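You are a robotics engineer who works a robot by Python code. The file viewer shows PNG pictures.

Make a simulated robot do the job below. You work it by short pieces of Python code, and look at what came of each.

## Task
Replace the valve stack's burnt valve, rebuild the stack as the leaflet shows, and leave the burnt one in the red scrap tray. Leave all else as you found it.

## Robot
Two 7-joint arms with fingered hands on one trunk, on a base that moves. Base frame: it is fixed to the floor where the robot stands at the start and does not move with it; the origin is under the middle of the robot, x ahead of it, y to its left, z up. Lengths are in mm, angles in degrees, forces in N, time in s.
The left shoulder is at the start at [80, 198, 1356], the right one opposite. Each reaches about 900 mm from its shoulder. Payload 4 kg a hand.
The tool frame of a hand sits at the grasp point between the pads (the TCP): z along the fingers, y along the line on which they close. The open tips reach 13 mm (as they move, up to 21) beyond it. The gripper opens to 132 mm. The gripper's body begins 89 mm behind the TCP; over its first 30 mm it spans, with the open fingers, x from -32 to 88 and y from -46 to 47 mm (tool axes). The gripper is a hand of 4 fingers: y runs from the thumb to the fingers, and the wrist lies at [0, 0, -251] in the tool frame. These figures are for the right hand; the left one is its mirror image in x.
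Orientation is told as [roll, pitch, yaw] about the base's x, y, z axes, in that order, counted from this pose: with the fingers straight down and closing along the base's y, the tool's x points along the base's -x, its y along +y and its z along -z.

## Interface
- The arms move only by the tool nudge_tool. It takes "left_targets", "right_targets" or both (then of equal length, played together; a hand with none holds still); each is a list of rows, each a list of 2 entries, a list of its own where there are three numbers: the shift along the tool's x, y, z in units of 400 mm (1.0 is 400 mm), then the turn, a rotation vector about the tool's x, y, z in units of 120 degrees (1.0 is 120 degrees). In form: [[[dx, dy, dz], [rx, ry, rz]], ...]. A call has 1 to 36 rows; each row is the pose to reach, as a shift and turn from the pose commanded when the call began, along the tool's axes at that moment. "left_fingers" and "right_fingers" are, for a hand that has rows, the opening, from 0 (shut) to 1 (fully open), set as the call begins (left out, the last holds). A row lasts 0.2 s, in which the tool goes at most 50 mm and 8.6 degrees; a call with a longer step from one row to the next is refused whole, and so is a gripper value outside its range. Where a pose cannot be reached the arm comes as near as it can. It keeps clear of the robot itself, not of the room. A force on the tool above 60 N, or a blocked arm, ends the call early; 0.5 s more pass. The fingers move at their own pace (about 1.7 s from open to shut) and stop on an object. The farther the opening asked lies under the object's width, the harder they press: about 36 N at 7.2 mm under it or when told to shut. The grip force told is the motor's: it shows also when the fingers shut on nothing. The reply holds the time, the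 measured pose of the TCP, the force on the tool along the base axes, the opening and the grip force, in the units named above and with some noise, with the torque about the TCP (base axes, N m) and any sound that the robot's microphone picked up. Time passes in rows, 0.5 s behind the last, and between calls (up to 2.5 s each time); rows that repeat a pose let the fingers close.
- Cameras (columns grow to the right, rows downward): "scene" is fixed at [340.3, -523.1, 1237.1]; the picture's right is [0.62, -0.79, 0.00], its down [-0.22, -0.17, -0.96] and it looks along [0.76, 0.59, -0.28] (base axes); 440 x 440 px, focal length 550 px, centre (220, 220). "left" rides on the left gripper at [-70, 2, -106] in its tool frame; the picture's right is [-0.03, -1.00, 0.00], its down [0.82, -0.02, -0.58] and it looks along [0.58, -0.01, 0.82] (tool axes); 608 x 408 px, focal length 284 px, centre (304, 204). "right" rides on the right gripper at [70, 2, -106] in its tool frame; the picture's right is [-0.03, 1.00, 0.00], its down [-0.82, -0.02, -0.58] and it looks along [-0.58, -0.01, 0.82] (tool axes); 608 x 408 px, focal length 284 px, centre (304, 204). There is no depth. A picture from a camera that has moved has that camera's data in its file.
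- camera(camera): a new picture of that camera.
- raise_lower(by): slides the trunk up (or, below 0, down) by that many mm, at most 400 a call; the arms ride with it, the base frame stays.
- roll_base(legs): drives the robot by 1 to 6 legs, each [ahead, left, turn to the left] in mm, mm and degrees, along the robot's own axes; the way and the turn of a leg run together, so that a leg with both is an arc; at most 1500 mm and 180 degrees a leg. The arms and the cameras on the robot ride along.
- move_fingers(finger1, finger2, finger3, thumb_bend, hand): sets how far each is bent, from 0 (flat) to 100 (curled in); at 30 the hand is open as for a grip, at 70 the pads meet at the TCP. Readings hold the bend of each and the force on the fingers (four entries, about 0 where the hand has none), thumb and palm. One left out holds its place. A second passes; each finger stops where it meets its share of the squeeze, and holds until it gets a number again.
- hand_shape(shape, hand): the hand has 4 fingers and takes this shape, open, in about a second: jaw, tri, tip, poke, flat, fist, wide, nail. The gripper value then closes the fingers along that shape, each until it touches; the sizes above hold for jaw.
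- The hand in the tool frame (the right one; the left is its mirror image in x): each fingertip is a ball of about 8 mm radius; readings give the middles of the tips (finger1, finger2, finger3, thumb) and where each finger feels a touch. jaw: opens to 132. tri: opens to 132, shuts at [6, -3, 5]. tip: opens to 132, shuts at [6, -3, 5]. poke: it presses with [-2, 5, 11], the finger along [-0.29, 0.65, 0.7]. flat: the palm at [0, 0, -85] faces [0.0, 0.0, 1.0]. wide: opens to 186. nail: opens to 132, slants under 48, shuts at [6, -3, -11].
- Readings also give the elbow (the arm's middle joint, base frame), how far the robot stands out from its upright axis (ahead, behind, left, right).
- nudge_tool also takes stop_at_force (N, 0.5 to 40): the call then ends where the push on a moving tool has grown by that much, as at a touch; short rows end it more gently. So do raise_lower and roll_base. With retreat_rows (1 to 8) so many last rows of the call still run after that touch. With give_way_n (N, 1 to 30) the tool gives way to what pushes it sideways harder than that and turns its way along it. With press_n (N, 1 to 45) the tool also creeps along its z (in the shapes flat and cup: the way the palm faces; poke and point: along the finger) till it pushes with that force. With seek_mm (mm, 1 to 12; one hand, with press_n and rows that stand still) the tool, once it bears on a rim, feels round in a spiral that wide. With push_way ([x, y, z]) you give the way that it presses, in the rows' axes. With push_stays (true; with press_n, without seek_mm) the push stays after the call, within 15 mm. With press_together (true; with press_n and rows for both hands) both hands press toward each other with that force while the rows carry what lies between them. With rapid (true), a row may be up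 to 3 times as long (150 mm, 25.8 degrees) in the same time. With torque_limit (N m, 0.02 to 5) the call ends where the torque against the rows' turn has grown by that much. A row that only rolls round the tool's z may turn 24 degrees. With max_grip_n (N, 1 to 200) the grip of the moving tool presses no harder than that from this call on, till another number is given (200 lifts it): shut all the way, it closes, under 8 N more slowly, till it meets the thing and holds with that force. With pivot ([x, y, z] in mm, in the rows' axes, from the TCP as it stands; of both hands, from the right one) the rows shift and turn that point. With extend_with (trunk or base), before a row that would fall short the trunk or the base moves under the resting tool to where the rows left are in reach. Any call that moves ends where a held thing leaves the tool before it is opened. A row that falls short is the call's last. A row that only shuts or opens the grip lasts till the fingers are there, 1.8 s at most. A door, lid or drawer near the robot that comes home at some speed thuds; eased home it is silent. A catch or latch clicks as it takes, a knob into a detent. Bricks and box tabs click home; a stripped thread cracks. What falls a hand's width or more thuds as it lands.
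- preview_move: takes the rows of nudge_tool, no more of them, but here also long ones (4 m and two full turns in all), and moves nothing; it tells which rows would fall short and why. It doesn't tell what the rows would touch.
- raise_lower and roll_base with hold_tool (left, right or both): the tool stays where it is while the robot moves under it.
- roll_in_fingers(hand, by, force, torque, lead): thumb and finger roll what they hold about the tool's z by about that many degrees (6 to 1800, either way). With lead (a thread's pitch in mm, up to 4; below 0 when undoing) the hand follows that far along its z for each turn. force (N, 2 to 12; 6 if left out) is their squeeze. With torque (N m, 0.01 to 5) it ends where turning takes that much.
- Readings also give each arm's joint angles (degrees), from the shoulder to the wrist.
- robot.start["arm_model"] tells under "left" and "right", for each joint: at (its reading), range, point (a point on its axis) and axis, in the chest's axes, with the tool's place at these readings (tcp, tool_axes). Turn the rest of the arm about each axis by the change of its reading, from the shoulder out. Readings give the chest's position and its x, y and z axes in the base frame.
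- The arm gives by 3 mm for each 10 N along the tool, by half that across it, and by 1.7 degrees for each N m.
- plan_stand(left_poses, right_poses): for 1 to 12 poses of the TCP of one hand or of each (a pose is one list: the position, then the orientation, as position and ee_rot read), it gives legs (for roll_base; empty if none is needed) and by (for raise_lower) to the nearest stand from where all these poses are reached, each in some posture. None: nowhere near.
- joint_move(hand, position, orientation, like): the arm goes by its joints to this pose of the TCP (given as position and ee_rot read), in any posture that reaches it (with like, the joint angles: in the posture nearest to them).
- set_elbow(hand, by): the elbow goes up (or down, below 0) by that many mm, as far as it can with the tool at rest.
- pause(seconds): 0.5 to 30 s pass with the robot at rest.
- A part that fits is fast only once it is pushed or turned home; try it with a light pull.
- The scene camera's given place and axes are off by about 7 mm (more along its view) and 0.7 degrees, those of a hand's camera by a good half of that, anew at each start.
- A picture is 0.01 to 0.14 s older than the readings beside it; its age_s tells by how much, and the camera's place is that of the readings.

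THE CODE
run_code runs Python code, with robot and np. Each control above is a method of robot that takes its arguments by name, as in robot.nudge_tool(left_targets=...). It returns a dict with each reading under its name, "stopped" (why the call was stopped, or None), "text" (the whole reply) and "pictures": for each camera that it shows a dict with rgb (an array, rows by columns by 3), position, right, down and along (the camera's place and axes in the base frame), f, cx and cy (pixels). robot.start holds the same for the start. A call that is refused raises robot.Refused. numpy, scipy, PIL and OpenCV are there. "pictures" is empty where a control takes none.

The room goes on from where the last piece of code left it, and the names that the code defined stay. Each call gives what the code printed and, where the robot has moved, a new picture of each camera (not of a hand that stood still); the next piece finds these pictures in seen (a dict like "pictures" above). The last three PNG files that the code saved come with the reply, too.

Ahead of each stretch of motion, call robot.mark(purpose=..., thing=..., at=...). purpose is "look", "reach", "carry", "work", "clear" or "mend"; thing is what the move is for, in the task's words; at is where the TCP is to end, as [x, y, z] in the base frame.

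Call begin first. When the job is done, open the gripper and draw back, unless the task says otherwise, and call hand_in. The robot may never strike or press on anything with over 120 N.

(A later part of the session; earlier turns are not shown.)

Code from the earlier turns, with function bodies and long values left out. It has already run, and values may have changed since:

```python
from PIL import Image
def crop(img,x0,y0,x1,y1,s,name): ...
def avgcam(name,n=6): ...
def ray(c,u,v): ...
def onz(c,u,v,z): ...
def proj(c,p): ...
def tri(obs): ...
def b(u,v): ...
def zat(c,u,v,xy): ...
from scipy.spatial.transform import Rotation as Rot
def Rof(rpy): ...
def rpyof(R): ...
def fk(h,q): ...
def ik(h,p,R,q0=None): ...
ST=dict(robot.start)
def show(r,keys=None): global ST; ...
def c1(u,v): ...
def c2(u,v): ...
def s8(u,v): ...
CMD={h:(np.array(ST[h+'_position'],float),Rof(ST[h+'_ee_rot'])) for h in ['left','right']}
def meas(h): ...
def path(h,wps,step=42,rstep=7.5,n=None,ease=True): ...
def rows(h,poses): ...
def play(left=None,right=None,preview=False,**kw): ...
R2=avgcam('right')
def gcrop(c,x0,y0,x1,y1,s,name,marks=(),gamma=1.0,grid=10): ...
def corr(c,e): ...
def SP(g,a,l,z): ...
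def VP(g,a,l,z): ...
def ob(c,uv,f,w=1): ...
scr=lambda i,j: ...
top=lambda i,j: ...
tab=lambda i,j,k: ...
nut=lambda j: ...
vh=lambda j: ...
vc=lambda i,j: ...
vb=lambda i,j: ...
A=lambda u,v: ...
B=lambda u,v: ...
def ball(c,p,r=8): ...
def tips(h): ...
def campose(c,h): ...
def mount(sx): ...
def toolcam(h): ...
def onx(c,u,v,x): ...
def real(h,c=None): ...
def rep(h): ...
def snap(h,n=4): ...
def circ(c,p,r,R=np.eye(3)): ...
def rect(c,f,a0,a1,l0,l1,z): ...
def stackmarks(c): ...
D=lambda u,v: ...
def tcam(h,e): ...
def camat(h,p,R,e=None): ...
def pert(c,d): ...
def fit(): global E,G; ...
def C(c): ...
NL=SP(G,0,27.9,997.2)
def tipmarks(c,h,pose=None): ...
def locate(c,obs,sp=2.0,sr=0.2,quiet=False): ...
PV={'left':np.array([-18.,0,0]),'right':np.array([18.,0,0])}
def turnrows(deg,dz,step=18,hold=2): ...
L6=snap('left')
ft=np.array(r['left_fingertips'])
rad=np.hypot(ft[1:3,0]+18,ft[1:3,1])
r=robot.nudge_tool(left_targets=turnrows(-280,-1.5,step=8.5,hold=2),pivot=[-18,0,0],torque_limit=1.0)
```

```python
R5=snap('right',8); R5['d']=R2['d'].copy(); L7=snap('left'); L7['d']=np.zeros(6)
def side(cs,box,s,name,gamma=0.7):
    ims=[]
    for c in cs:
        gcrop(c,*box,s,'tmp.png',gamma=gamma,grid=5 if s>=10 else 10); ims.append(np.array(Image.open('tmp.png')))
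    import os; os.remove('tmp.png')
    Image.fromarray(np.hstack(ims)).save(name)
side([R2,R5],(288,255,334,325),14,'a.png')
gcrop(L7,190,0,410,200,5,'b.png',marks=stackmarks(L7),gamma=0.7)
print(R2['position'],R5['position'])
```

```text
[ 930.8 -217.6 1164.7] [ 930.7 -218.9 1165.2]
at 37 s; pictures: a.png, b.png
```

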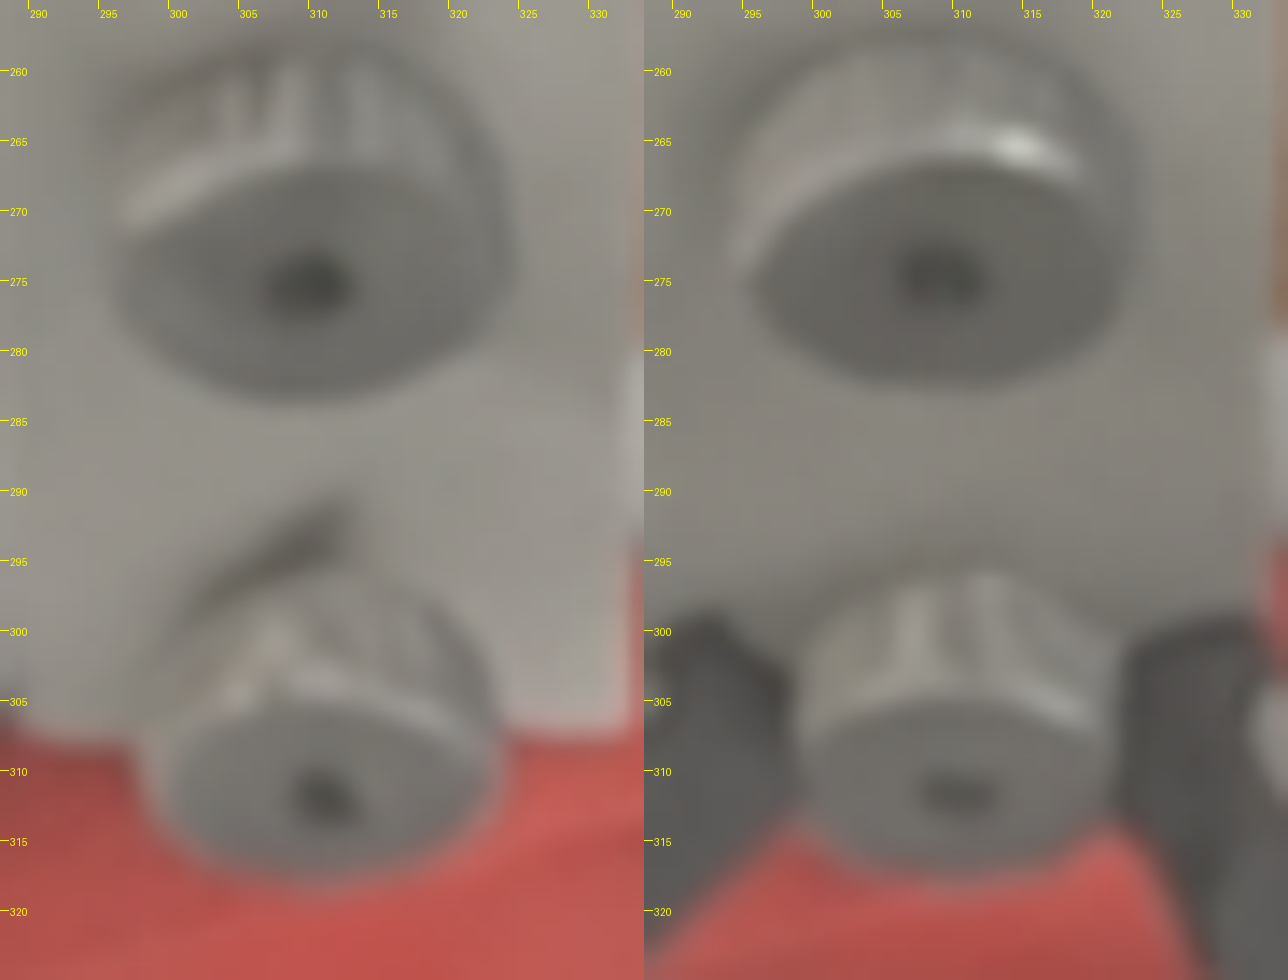

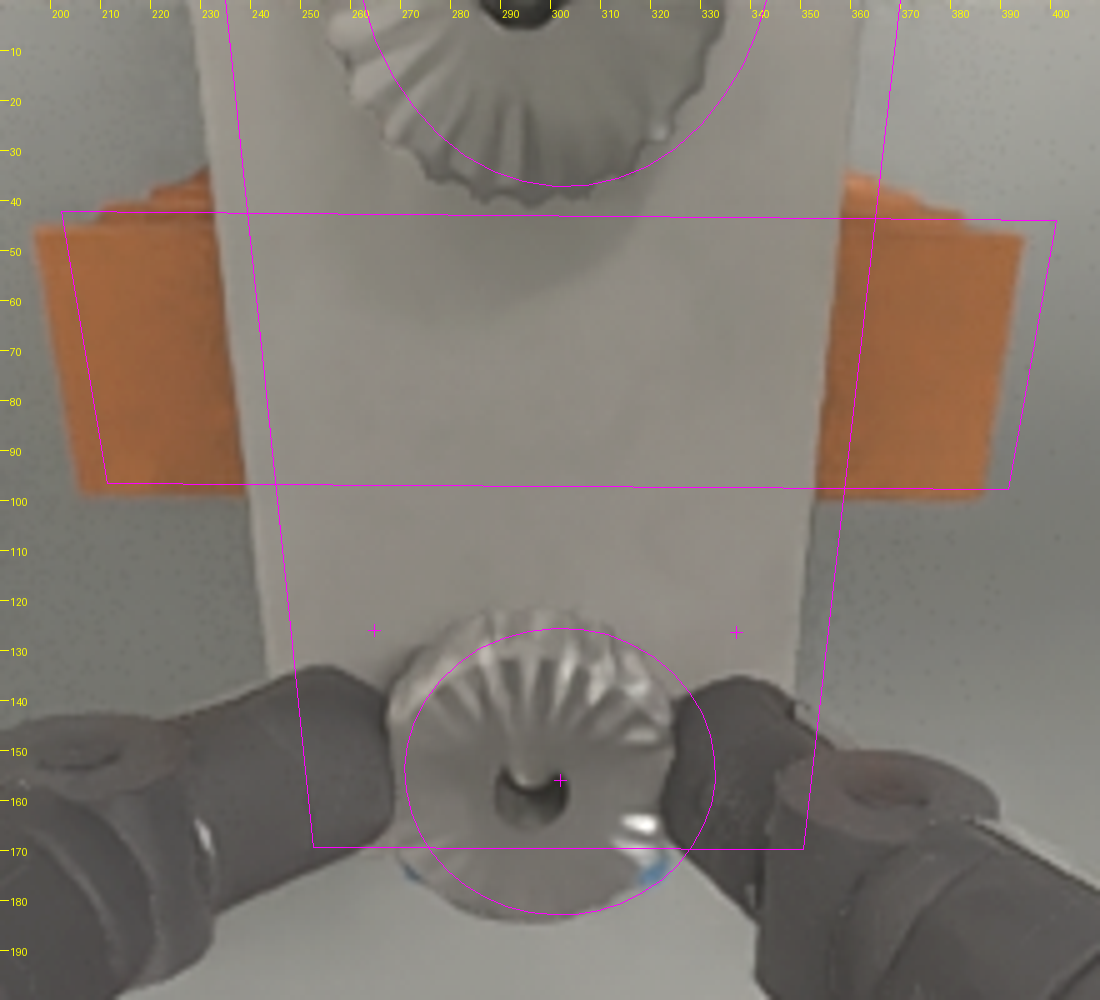

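```python
def brief(r,h,tag=''):
    ST.update({k:v for k,v in r.items() if k!='pictures'})
    print(tag,'t',r['t'],r['stopped'],r[h+'_position'],r[h+'_ee_rot'],'F',r.get(h+'_mean force',r[h+'_contact_force']),'Tz',r[h+'_ft_torque'][2],'ff',r[h+'_finger forces'][0],r[h+'_finger forces'][4],'tips',r[h+'_fingertips'][0],r[h+'_fingertips'][3],'j7',r[h+'_joint angles'][6])
def nutstroke(h,back,fwd,dz_back,dz_fwd,tl=1.0):
    pv=PV[h].tolist()
    if back:
        r=robot.move_fingers(hand=h,finger1=58,thumb_bend=58); ST.update(r)
        r=robot.nudge_tool(**{h+'_targets':turnrows(back,dz_back,step=23,hold=1)},pivot=pv,rapid=True); brief(r,h,'back')
        if r['stopped']: return r
        r=robot.move_fingers(hand=h,finger1=70,thumb_bend=70); brief(r,h,'grip')
    r=robot.nudge_tool(**{h+'_targets':turnrows(fwd,dz_fwd,step=19,hold=3)},pivot=pv,rapid=True,torque_limit=tl); brief(r,h,'turn')
    return r
r=nutstroke('left',300,-330,0,-3.5)
```

```text
back t 42.2 None [937.2, 49.3, 1001.2] [-0.6, 0.1, -35.3] F [0.0, 0.2, 0.2] Tz 0.0 ff 0.1 0.0 tips [-18.2, 28.9, 5.5] [-19.7, -29.4, 5.1] j7 -149.5
grip t 43.4 None [933.7, 43.7, 1001.3] [-0.7, 0.2, -35.5] F [-3.19, -3.99, 1.57] Tz -0.24 ff 12.9 25.3 tips [-17.7, 26.3, 10.2] [-18.8, -7.9, 5.4] j7 -149.4
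turn t 47.8 None [939.1, 53.0, 1002.6] [-0.9, -0.2, -65.6] F [-18.75, -3.67, 0.51] Tz -0.27 ff 10.3 29.0 tips [-18.0, 25.0, 10.4] [-19.1, -9.0, 5.7] j7 151.1
at 48 s; pictures: scene, left
```

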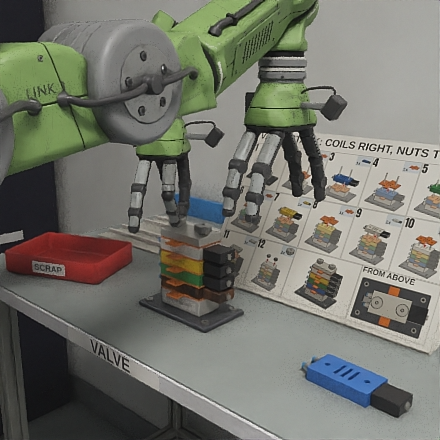

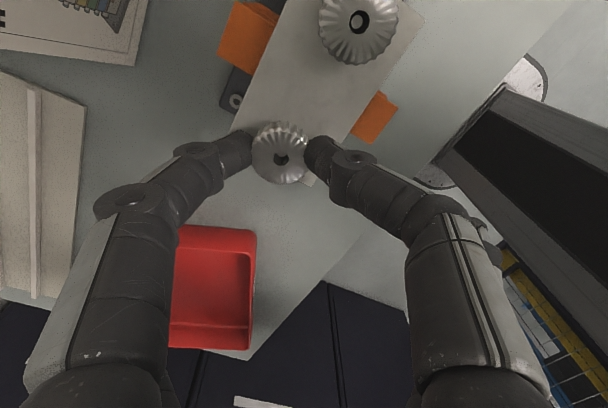

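```python
print(ST['left_bend'],ST.get('left_touch'))
def nutstroke(h,back,fwd,dz_back,dz_fwd,tl=1.0,th=65):
    pv=PV[h].tolist()
    if back:
        r=robot.move_fingers(hand=h,finger1=59,thumb_bend=59); ST.update(r)
        r=robot.nudge_tool(**{h+'_targets':turnrows(back,dz_back,step=23,hold=1)},pivot=pv,rapid=True); brief(r,h,'back')
        if r['stopped']: return r
        r=robot.move_fingers(hand=h,finger1=70,thumb_bend=th); brief(r,h,'grip')
    r=robot.nudge_tool(**{h+'_targets':turnrows(fwd,dz_fwd,step=19,hold=3)},pivot=pv,rapid=True,torque_limit=tl); brief(r,h,'turn')
    return r
r=nutstroke('left',330,-330,2.5,-3.5)
R6=snap('right',8); L8=snap('left')
side([R5,R6],(288,255,334,325),14,'a.png')
```

```text
[58.0, 22.0, 22.0, 70.0] [[-18.5, 20.0, 9.8], None, None, [-19.6, -5.2, 6.0]]
back t 53.2 None [937.9, 50.1, 1002.0] [-0.6, 0.2, -35.1] F [0.4, -0.1, 0.3] Tz -0.01 ff 0.0 0.0 tips [-17.3, 25.6, 5.4] [-18.6, -27.4, 4.9] j7 -149.9
grip t 54.5 None [935.5, 47.5, 1001.8] [-0.4, 0.2, -34.9] F [0.46, 0.23, 0.94] Tz -0.04 ff 11.2 13.7 tips [-18.6, 20.0, 8.5] [-18.1, -14.4, 4.6] j7 -149.5
turn t 58.9 None [943.9, 54.8, 1003.0] [-0.6, -0.1, -64.7] F [-5.65, -0.16, -2.72] Tz -0.11 ff 8.4 14.5 tips [-18.6, 20.0, 8.5] [-17.8, -16.0, 5.3] j7 152.0
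at 59 s; pictures: scene, left, a.png
```

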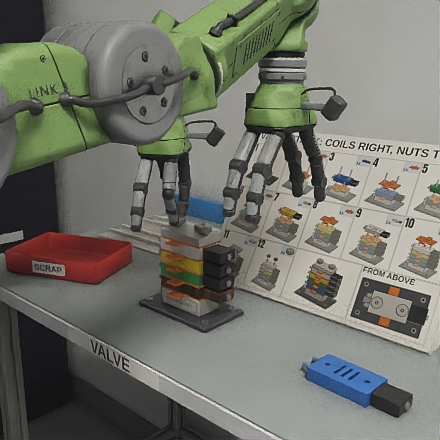

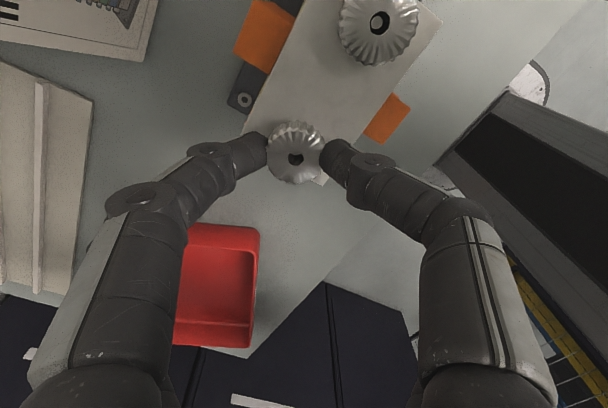

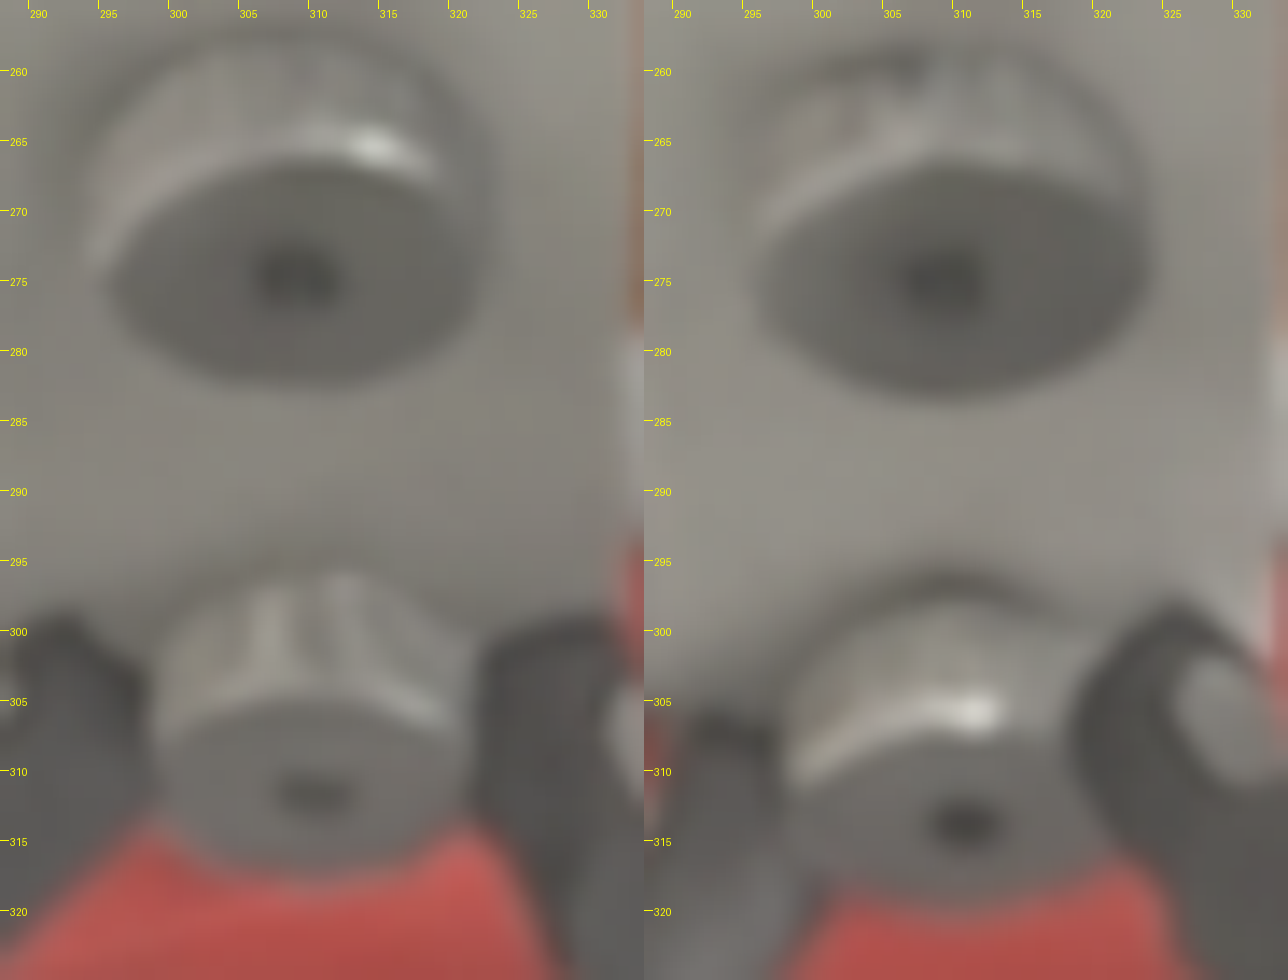

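```python
TOT={'left':39+280+330+330}
def undo(h,nmax,first_back_dz=2.58):
    for i in range(nmax):
        r=nutstroke(h,330,-330,first_back_dz if i==0 else 3.08,-4.0)
        TOT[h]+=330
        F=r.get(h+'_mean force',r[h+'_contact_force'])
        if r['stopped'] or F[2]>-1.3 or r[h+'_finger forces'][0]<3 or np.hypot(F[0],F[1])>15: print('break',TOT[h]); break
    return r
r=undo('left',3)
R7=snap('right',8)
side([R6,R7],(288,255,334,335),12,'a.png')
```

```text
back t 63.6 None [938.2, 49.0, 1003.1] [-0.6, -0.1, -35.1] F [0.2, -0.8, 0.1] Tz -0.02 ff 0.1 0.0 tips [-18.4, 25.8, 5.8] [-19.3, -25.6, 5.9] j7 -150.5
grip t 64.8 None [937.7, 48.3, 1003.5] [-0.3, -0.2, -34.9] F [0.2, 0.42, 0.59] Tz -0.05 ff 10.2 12.0 tips [-17.9, 20.1, 9.1] [-17.7, -16.6, 3.6] j7 -150.1
turn t 68.6 stopped in row 17 (left hand): the held thing left the tool; the commanded pose is now the measured one [966.1, 50.6, 1015.9] [0.9, -1.3, -123.9] F [2.0, -2.8, 2.7] Tz 0.07 ff 5.3 0.0 tips [-17.8, 8.7, 6.8] [-18.1, -16.0, 5.5] j7 92.3
break 1309
at 69 s; pictures: scene, left, a.png
```

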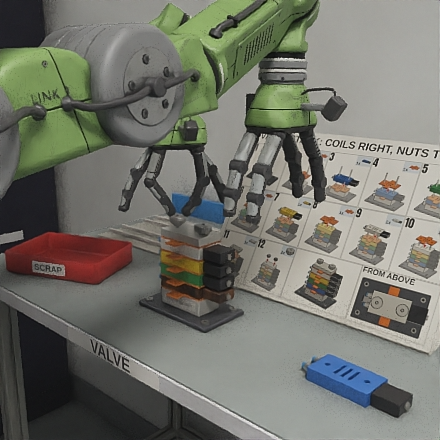

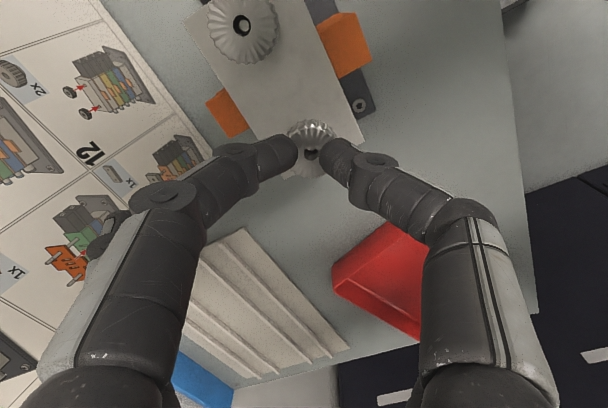

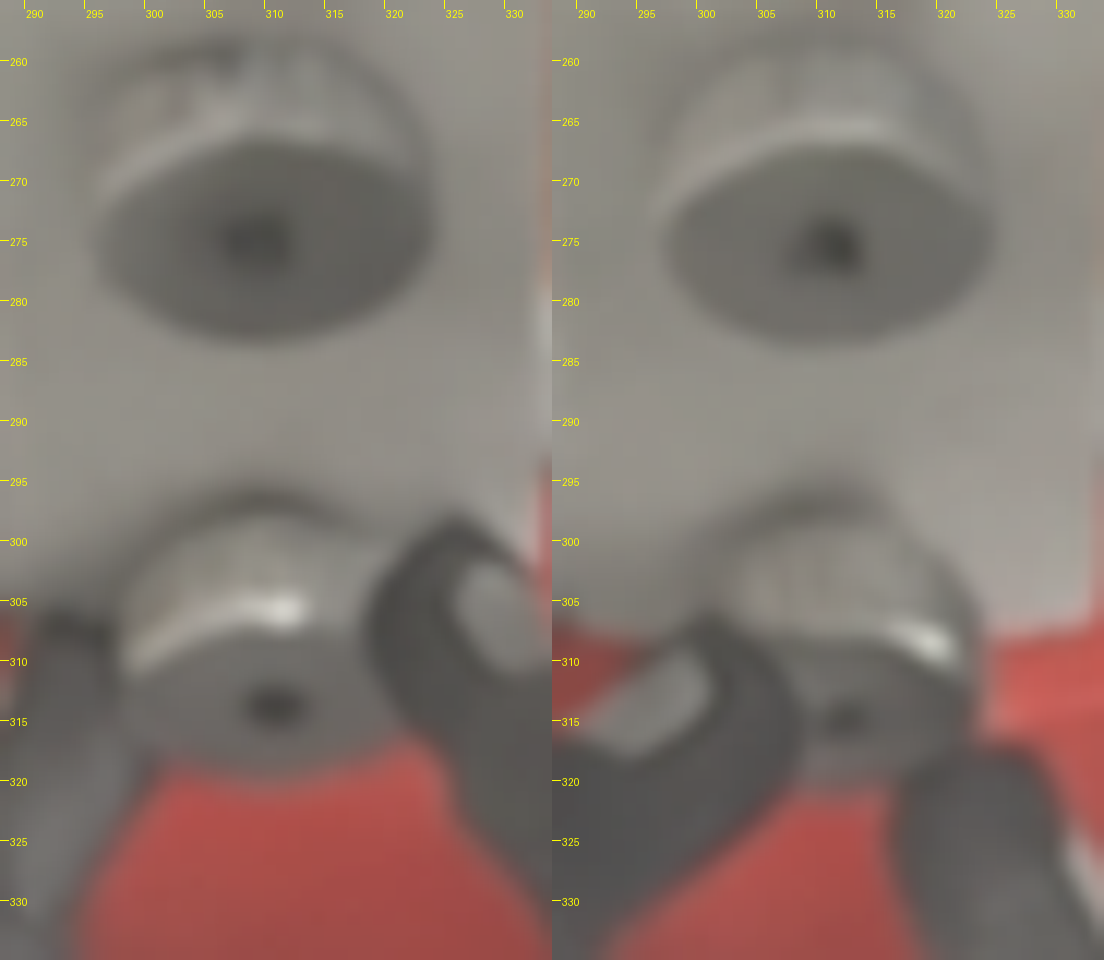

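```python
robot.mark(purpose='mend',thing='left nut',at=[937,50,1000])
r=robot.move_fingers(hand='left',finger1=58,thumb_bend=58); brief(r,'left')
L9=snap('left'); L9['d']=np.zeros(6)
gcrop(L9,180,0,400,200,5,'a.png',marks=stackmarks(L9),gamma=0.7); rep('left')
```

```text
t 69.6 None [964.8, 50.7, 1014.0] [0.5, -1.1, -124.1] F [0.83, -0.48, 1.05] Tz 0.01 ff 0.1 0.0 tips [-18.2, 29.3, 6.6] [-17.9, -28.9, 5.2] j7 92.1
left real [ 965.8   50.9 1015.9] [   0.41   -0.97 -124.22] cmd [934.6  44.6 999.3] [  0.   0. -15.] d [31.2  6.3 16.6]
at 70 s; pictures: scene, left, a.png
```

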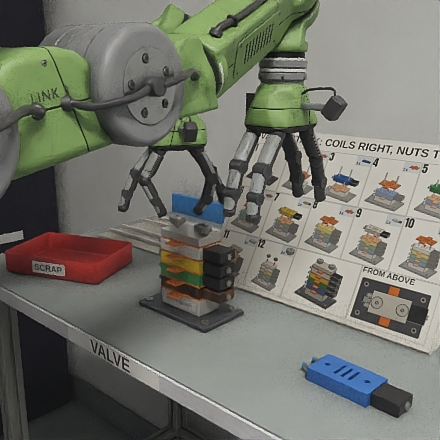

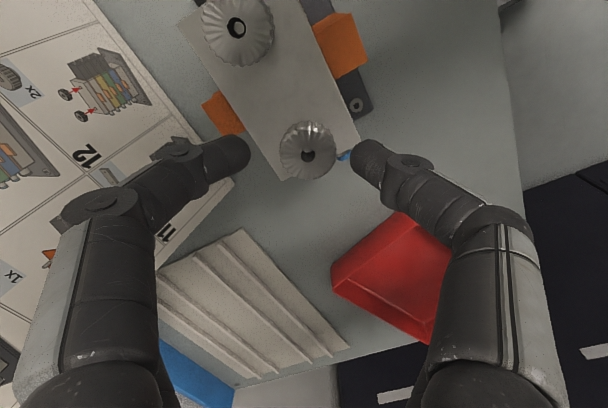

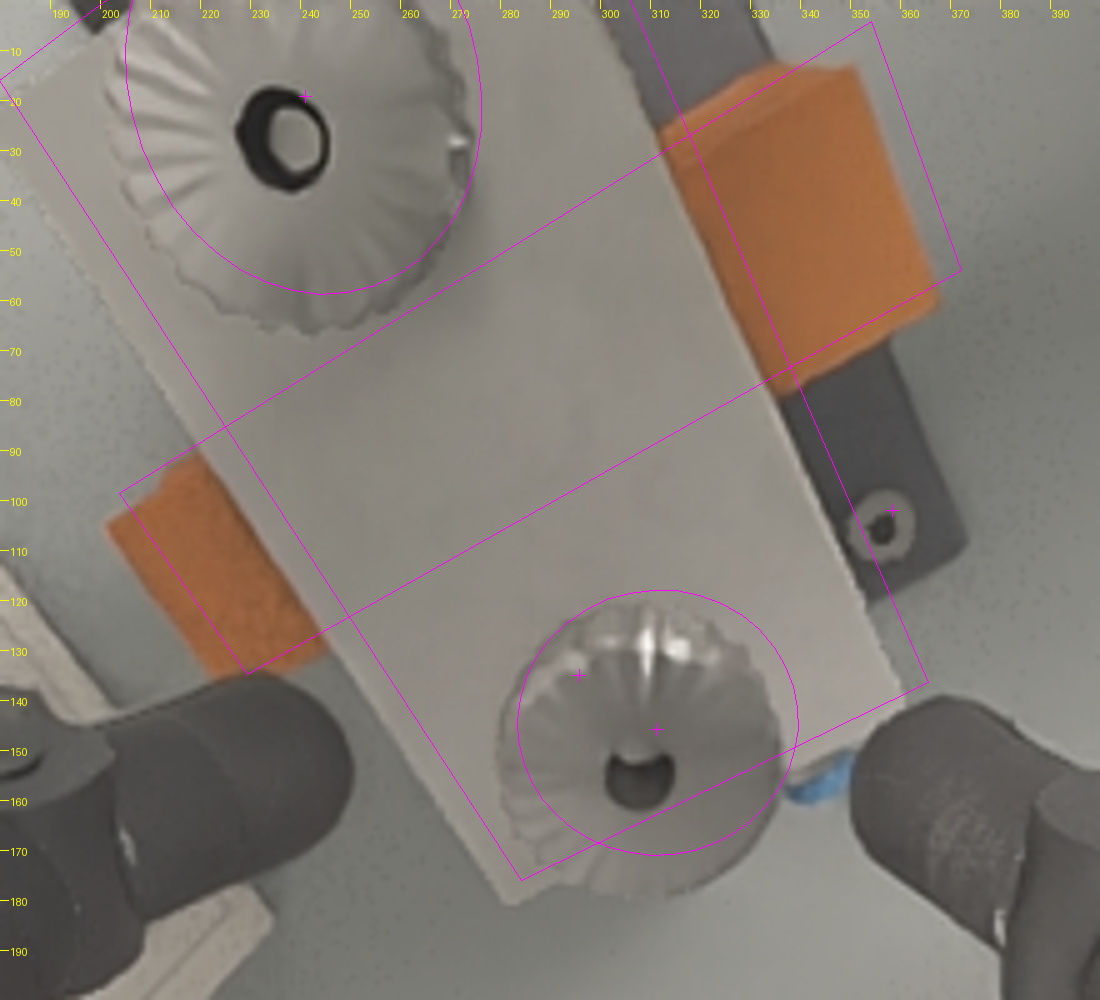

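```python
def rows(h,poses):
    p0,R0_=CMD[h]; out=[]; prev=np.zeros(3)
    for p,R in poses:
        v=np.degrees(Rot.from_matrix(R0_.T@R).as_rotvec()); n=np.linalg.norm(v)
        if n>1e-6:
            alt=v-360*v/n
            if np.linalg.norm(alt-prev)<np.linalg.norm(v-prev): v=alt
        prev=v
        out.append([(R0_.T@(p-p0)/400).tolist(),(v/120).tolist()])
    return out
F5=lambda u,v:(180+u/5,v/5)
p,R=locate(L9,[(F5(*uv),f(G)) for uv,f in [((882,528),scr(-1,1)),((283,138),nut(-1)),((509,907),top(1,1)),((906,711),top(-1,1)),((106,523),tab(1,-1,4)),((942,296),tab(-1,1,4)),((855,66),tab(-1,-1,4))]])
cc=C(L9); print(zat(cc,*F5(640,772),NL))
```

```text
locate left [ 963.1   49.6 1014.3] [   0.35   -1.01 -124.2 ] d [-2.68 -1.25 -1.65 -0.    0.07  0.02] res [ 0.2  0.1  0.3  0.3 -0.1 -0.4  0.7  0.2 -0.1 -0.3 -0.   1.8 -1.  -1.6]
[951.98740534  39.91771465 999.24951097]
at 70 s; pictures: none, as the robot has not moved
```

```python
def pivotpath(h,c1_,yaw0,dyaw,step=22,settle=0.5):
    """turn about the pinch axis from the commanded pose; the pinch point goes to c1_ and tilt goes to zero"""
    p0,R0_=CMD[h]; c0=p0+R0_@PV[h]; tilt=Rot.from_matrix(R0_@Rof([0,0,yaw0]).T).as_rotvec()
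    n=int(np.ceil(abs(dyaw)/step))+1; w=np.ones(n); w[0]=0.35; w[-1]=0.65; s=np.cumsum(w)/w.sum(); out=[]
    for x in s:
        fx=min(1,x/settle); R=Rot.from_rotvec(tilt*(1-fx)).as_matrix()@Rof([0,0,yaw0+dyaw*x])
        c=c0+(np.array(c1_)-c0)*np.array([fx,fx,x]); out.append((c-R@PV[h],R))
    return out
CMD['left']=(np.array([965.2,50.8,1014.5]),Rof([0.45,-1.05,-124.15]))
pl=pivotpath('left',[952.3,39.7,999.7],235.85,-270.85)
r=play(pl+[pl[-1]],rapid=True)
robot.mark(purpose='work',thing='left nut',at=[937,50,1000])
r=robot.move_fingers(hand='left',finger1=70,thumb_bend=65); brief(r,'left','grip'); print(r['left_touch'])
L10=snap('left'); L10['d']=np.zeros(6)
gcrop(L10,200,0,480,220,4,'a.png',marks=stackmarks(L10),gamma=0.7)
```

```text
stopped: None
left [937.1, 49.4, 999.1] [-0.1, -0.3, -35.0] F [-0.4, -0.5, 0.1] T [0.0, -0.01, -0.01] w 43.4 grip 0.1 [0.0, 0.1, 0.0, 0.0, 0.0, 0.0]
t: 73.1 | left joints allow a turn about the tool's z of: [20.0, -340.0]
left err [-0.5 -0.6 -0.6]
grip t 74.3 None [935.7, 49.0, 1001.5] [0.0, -0.4, -35.1] F [-0.19, 1.1, 1.4] Tz -0.02 ff 10.6 12.7 tips [-17.2, 21.1, 9.9] [-18.4, -14.9, 4.1] j7 -149.6
[[-20.2, 15.7, 10.9], None, None, [-19.3, -10.4, 3.6]]
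at 74 s; pictures: scene, left, a.png
```

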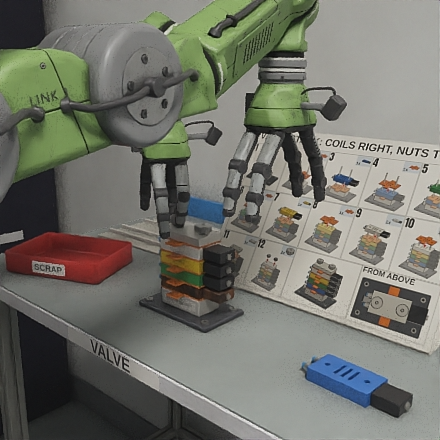

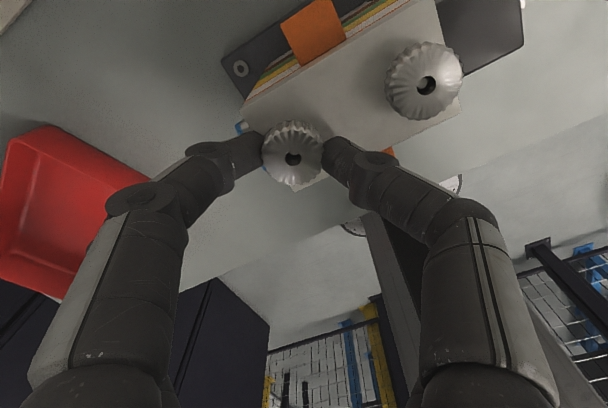

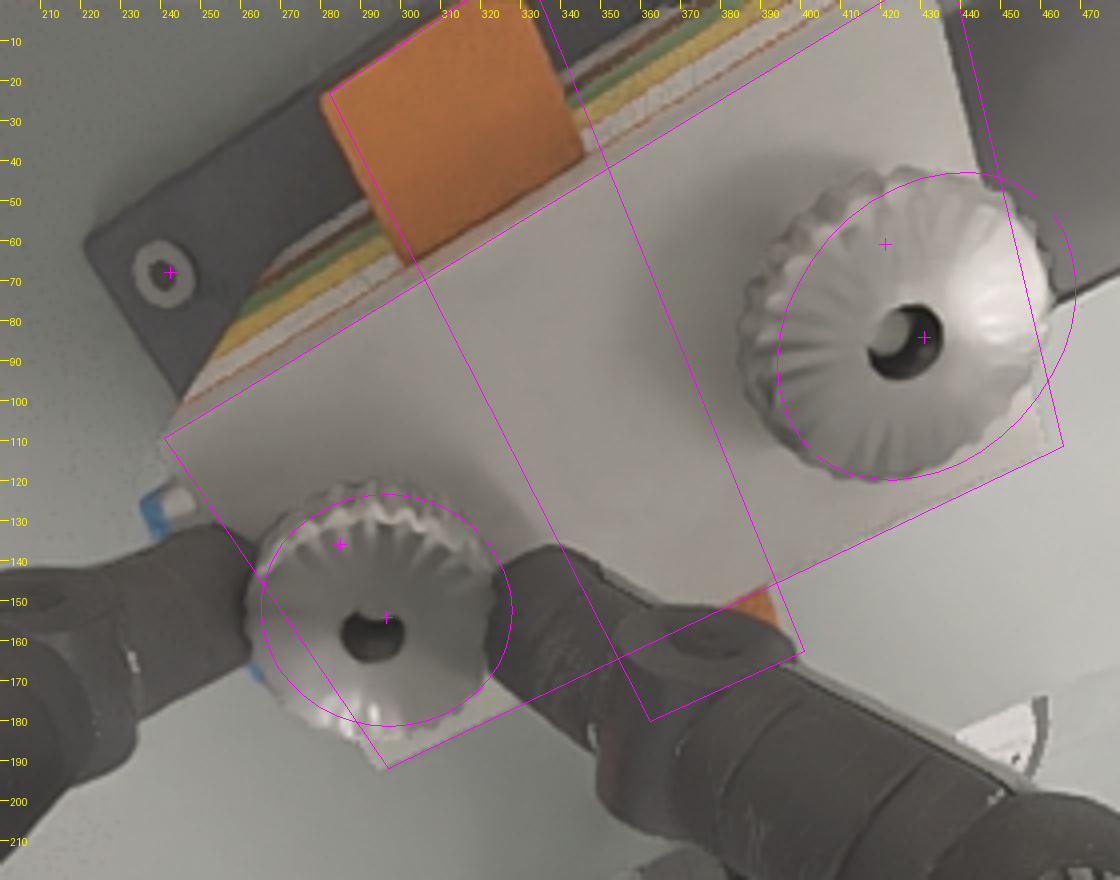

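```python
def nutstroke(h,back,fwd,dz_back,dz_fwd,tl=1.0,th=65,f1=66):
    pv=PV[h].tolist()
    if back:
        r=robot.move_fingers(hand=h,finger1=59,thumb_bend=59); ST.update(r)
        r=robot.nudge_tool(**{h+'_targets':turnrows(back,dz_back,step=23,hold=1)},pivot=pv,rapid=True); brief(r,h,'back')
        if r['stopped']: return r
        r=robot.move_fingers(hand=h,finger1=f1,thumb_bend=th); brief(r,h,'grip'); print(r[h+'_touch'],r[h+'_bend'])
    r=robot.nudge_tool(**{h+'_targets':turnrows(fwd,dz_fwd,step=17,hold=3)},pivot=pv,rapid=True,torque_limit=tl); brief(r,h,'turn'); print(r.get(h+'_touch'))
    return r
r=nutstroke('left',0,-330,0,-3.0); TOT['left']+=330-60
if not r['stopped'] and r['left_mean force'][2]<-1:
    r=nutstroke('left',330,-330,2.6,-3.0); TOT['left']+=330
R7=snap('right',8)
side([R6,R7],(288,255,334,335),12,'a.png')
```

```text
turn t 76.1 stopped in row 7 (left hand): the held thing left the tool; the commanded pose is now the measured one [941.3, 32.4, 1001.3] [-0.1, -1.0, 43.2] F [1.5, 8.9, 0.9] Tz 0.09 ff 7.4 2.9 tips [-18.4, 16.1, 9.7] [-19.5, -20.5, 7.9] j7 -78.9
[[-16.8, 11.5, 10.0], None, None, [-17.1, -14.4, 8.4]]
at 76 s; pictures: scene, left, a.png
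```

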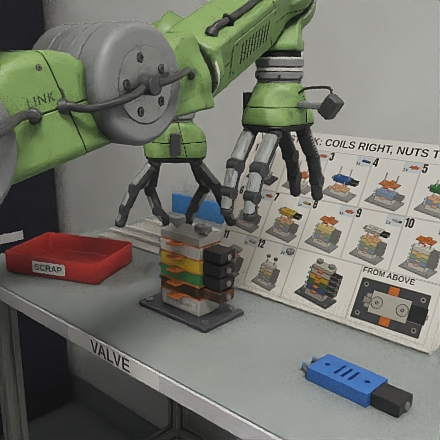

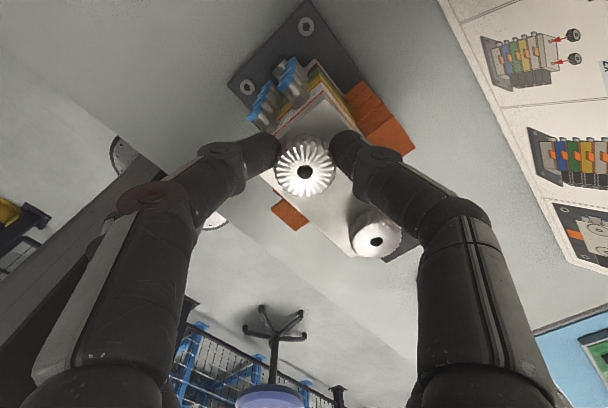

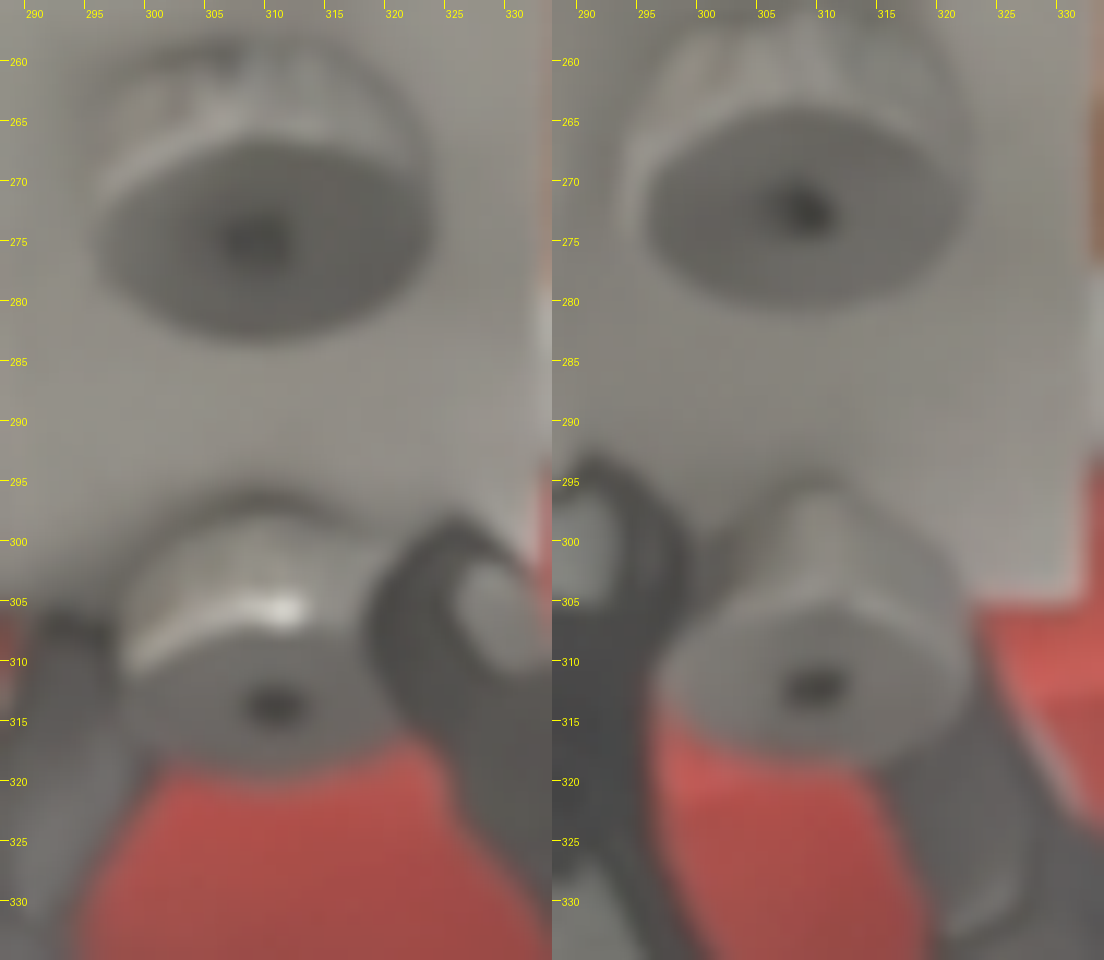

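```python
TOT['left']=39+280+330+330+270+78
robot.mark(purpose='mend',thing='left nut',at=[939,28,1000])
r=robot.move_fingers(hand='left',finger1=59,thumb_bend=59); brief(r,'left')
L11=snap('left'); L11['d']=np.zeros(6)
gcrop(L11,210,10,430,270,4,'a.png',marks=stackmarks(L11),gamma=0.7); rep('left')
```

```text
 t 78.0 None [942.9, 27.8, 1000.3] [-0.1, -0.7, 43.1] F [0.16, 0.97, 0.22] Tz 0.01 ff 0.0 0.0 tips [-18.3, 25.8, 5.9] [-17.5, -26.9, 5.2] j7 -78.7
left real [ 943.2   28.4 1002. ] [-0.1  -0.69 43.12] cmd [937.6  50.  999.7] [  0.   0. -35.] d [  5.6 -21.6   2.3]
at 78 s; pictures: scene, left, a.png
```

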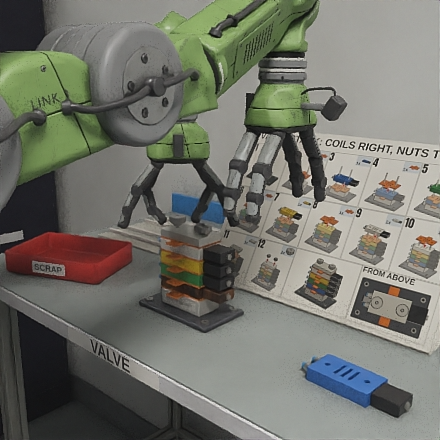

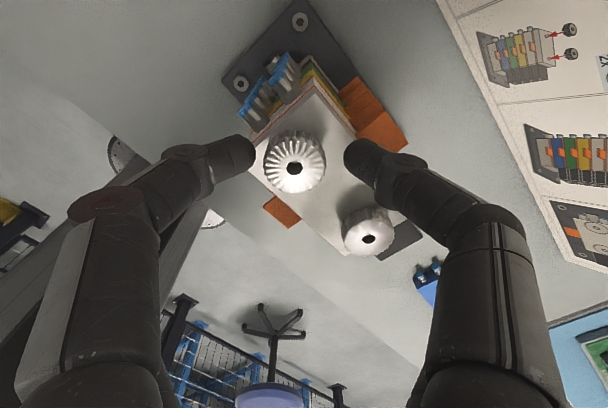

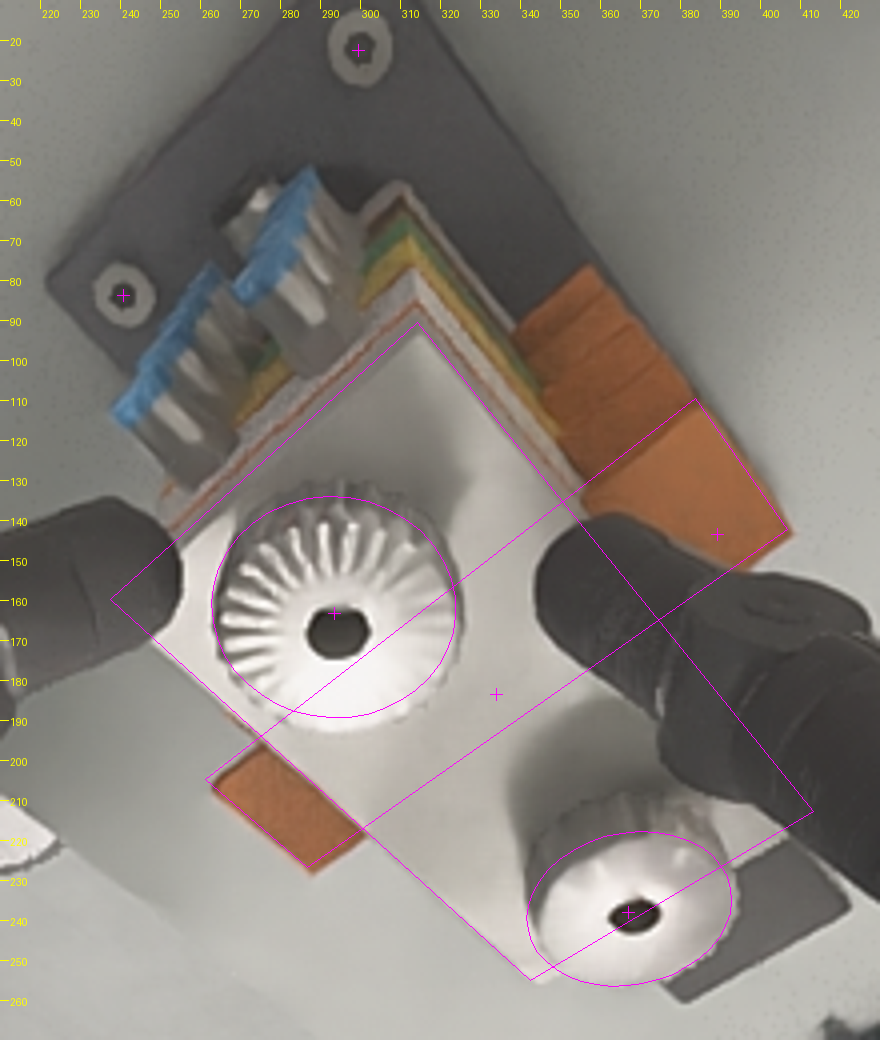

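```python
F4=lambda u,v:(210+u/4,10+v/4)
p,R=locate(L11,[(F4(*uv),f(G)) for uv,f in [((360,49),scr(1,1)),((124,295),scr(-1,1)),((635,916),nut(-1)),((793,534),tab(1,-1,4)),((697,402),tab(1,1,4)),((212,789),tab(-1,1,4)),((312,875),tab(-1,-1,4)),((540,984),top(-1,-1))]])
nt=zat(C(L11),*F4(338,633),NL); print(nt)
CMD['left']=(p,Rof([-0.1,-0.7,43.1]))
Rn=Rof([0,0,43.1]); tgt=np.r_[NL[:2],1000.0]-Rn@PV['left']
r=play(path('left',[(tgt,Rn)],step=3)+[(tgt,Rn)])
robot.mark(purpose='work',thing='left nut',at=tgt.round(0).tolist())
r=robot.move_fingers(hand='left',finger1=68,thumb_bend=65); brief(r,'left','grip'); print(r['left_touch'],r['left_bend'])
r=robot.nudge_tool(left_targets=turnrows(-252,-2.5,step=8.4,hold=3),pivot=[-18,0,0],torque_limit=1.0); brief(r,'left','turn'); print(r.get('left_touch'))
TOT['left']+=252
```

```text
locate left [ 942.9   28.9 1000.7] [-0.15 -0.55 42.87] d [-0.28  0.52 -1.3  -0.13  0.07 -0.25] res [-0.2  0.2 -0.1  0.6  0.1  0.7  0.   0.   0.6  0.  -0.5 -1.3  0.4 -0.7
 -0.7  0.1]
[951.92574201  39.97636164 999.50666741]
stopped: None
left [940.0, 25.9, 1000.0] [0.0, -0.2, 43.2] F [-0.3, 0.5, -0.5] T [0.01, -0.03, -0.01] w 37.7 grip 0.1 [0.1, 0.0, 0.0, 0.1, 0.0, 0.1]
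t: 78.9 | left joints allow a turn about the tool's z of: [100.0, -260.0]
left err [ 1.2 -1.7  0. ]
grip t 80.1 None [940.3, 24.9, 1000.3] [0.2, -0.2, 43.1] F [-0.15, 0.2, 1.12] Tz -0.09 ff 10.7 14.0 tips [-16.9, 18.3, 9.7] [-17.7, -15.3, 4.1] j7 -78.9
[[-17.6, 13.6, 9.2], None, None, [-18.6, -11.0, 3.1]] [62.0, 22.0, 22.0, 64.0]
turn t 87.4 None [944.9, 56.6, 1002.3] [0.2, 0.1, -64.8] F [1.0, 0.47, -0.07] Tz 0.02 ff 8.4 7.0 tips [-17.8, 17.8, 8.5] [-18.5, -18.6, 6.4] j7 151.8
[[-18.7, 12.1, 10.0], None, None, [-19.3, -12.8, 5.9]]
at 87 s; pictures: scene, left
```

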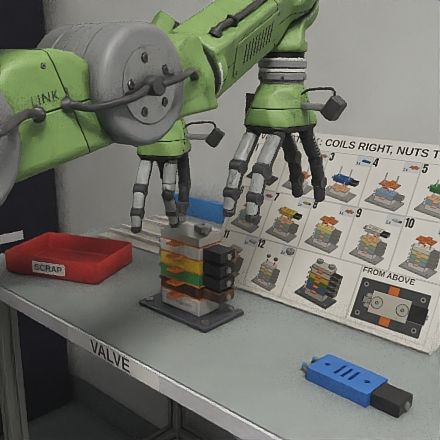

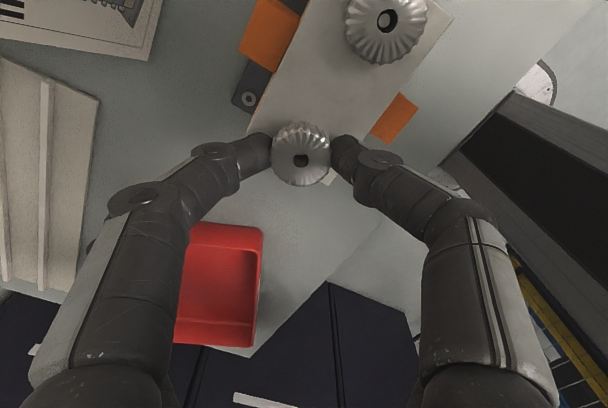

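```python
def zrows(dz,n=2,hold=2): return [[[0,0,dz*min(1,(i+1)/n)/400],[0,0,0]] for i in range(n+hold)]
r=robot.nudge_tool(left_targets=zrows(-2.5,2,3)); brief(r,'left','pull'); print(r.get('left_touch'))
R8=snap('right',8)
side([R7,R8],(288,255,334,335),12,'a.png')
```

```text
pull t 89.0 None [945.0, 55.9, 1005.0] [0.2, 0.1, -64.9] F [0.7, 0.37, -0.39] Tz 0.01 ff 8.9 8.9 tips [-17.8, 17.8, 8.5] [-17.2, -18.8, 5.7] j7 151.7
[[-18.1, 14.1, 7.9], None, None, [-18.5, -12.6, 6.9]]
at 89 s; pictures: scene, a.png
```

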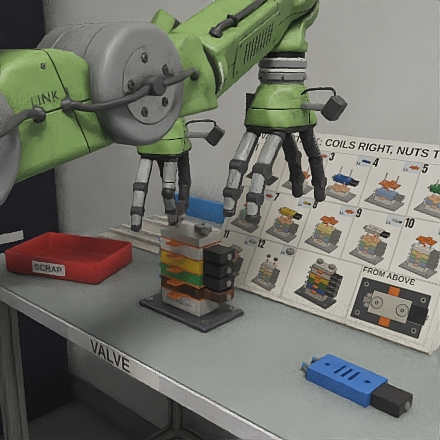

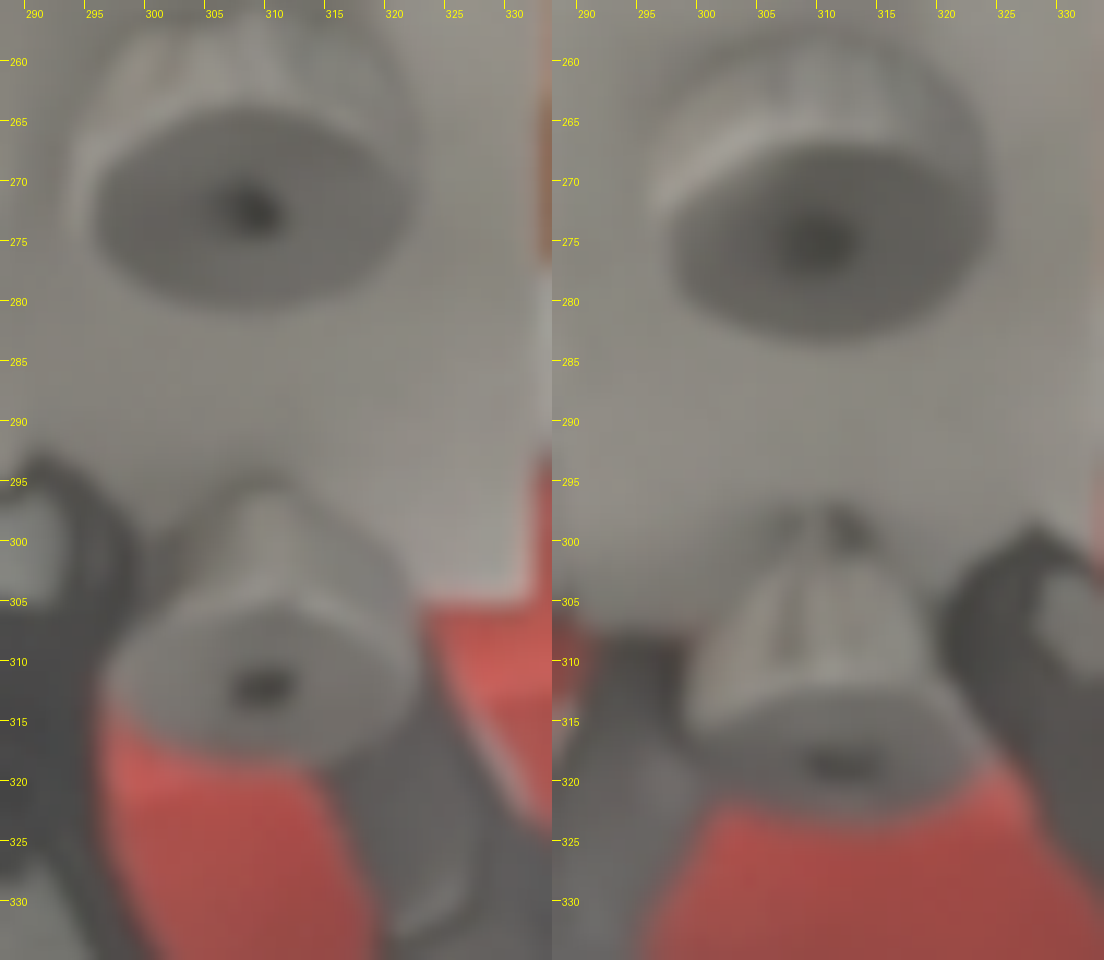

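```python
cc=C(L7)
for uv in [(236,266),(337,235),(383,346),(296,366)]: print(onz(cc,*uv,888).round(0))
CMD['left']=(np.array([945.0,56.0,1005.0]),Rof([0.2,0.1,-64.9]))
def yawpath(h,wps,yaw0,step=40,rstep=8.3,n=None):
    """wps: (pos,yaw) with unwrapped yaw; starts at the commanded pose"""
    p0,R0_=CMD[h]; tilt=Rot.from_matrix(R0_@Rof([0,0,yaw0]).T).as_rotvec()
    K=[(p0,yaw0)]+[(np.array(p,float),y) for p,y in wps]
    L=[max(np.linalg.norm(K[i+1][0]-K[i][0])/step,abs(K[i+1][1]-K[i][1])/rstep,1e-6) for i in range(len(K)-1)]
    S=np.r_[0,np.cumsum(L)]; n=max(n or 0,int(np.ceil(S[-1]+1.2)))
    w=np.ones(n); 
    if n>2: w[0]=w[-1]=0.4
    s=np.cumsum(w)/w.sum()*S[-1]; out=[]
    for k,x in enumerate(s):
        i=min(np.searchsorted(S,x,side='right')-1,len(L)-1); f=min((x-S[i])/L[i],1)
        out.append((K[i][0]+f*(K[i+1][0]-K[i][0]),Rot.from_rotvec(tilt*max(0,1-(k+1)/min(n,4))).as_matrix()@Rof([0,0,K[i][1]+f*(K[i+1][1]-K[i][1])])))
    return out
robot.mark(purpose='carry',thing='left nut',at=[888,147,868])
up=[(CMD['left'][0]+[0,0,z],CMD['left'][1]) for z in (3,9,18,28)]
keep=CMD['left']; CMD['left']=up[-1]
pl=up+yawpath('left',[((925,120,1040),235),((892,147,1020),150),((888,147,885),85.6)],295.1)
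CMD['left']=keep
print(len(pl)); play(pl,preview=True)
```

```text
[1036.  215.  888.]
[926. 179. 888.]
[861. 390. 888.]
[989. 435. 888.]
31
every row is in reach
left fingertips at the last pose, as now bent (base frame): [[871.0, 165.0, 876.0], [803.0, 134.0, 884.0], [969.0, 122.0, 884.0], [907.0, 163.0, 879.0]]
at 89 s; pictures: scene
```

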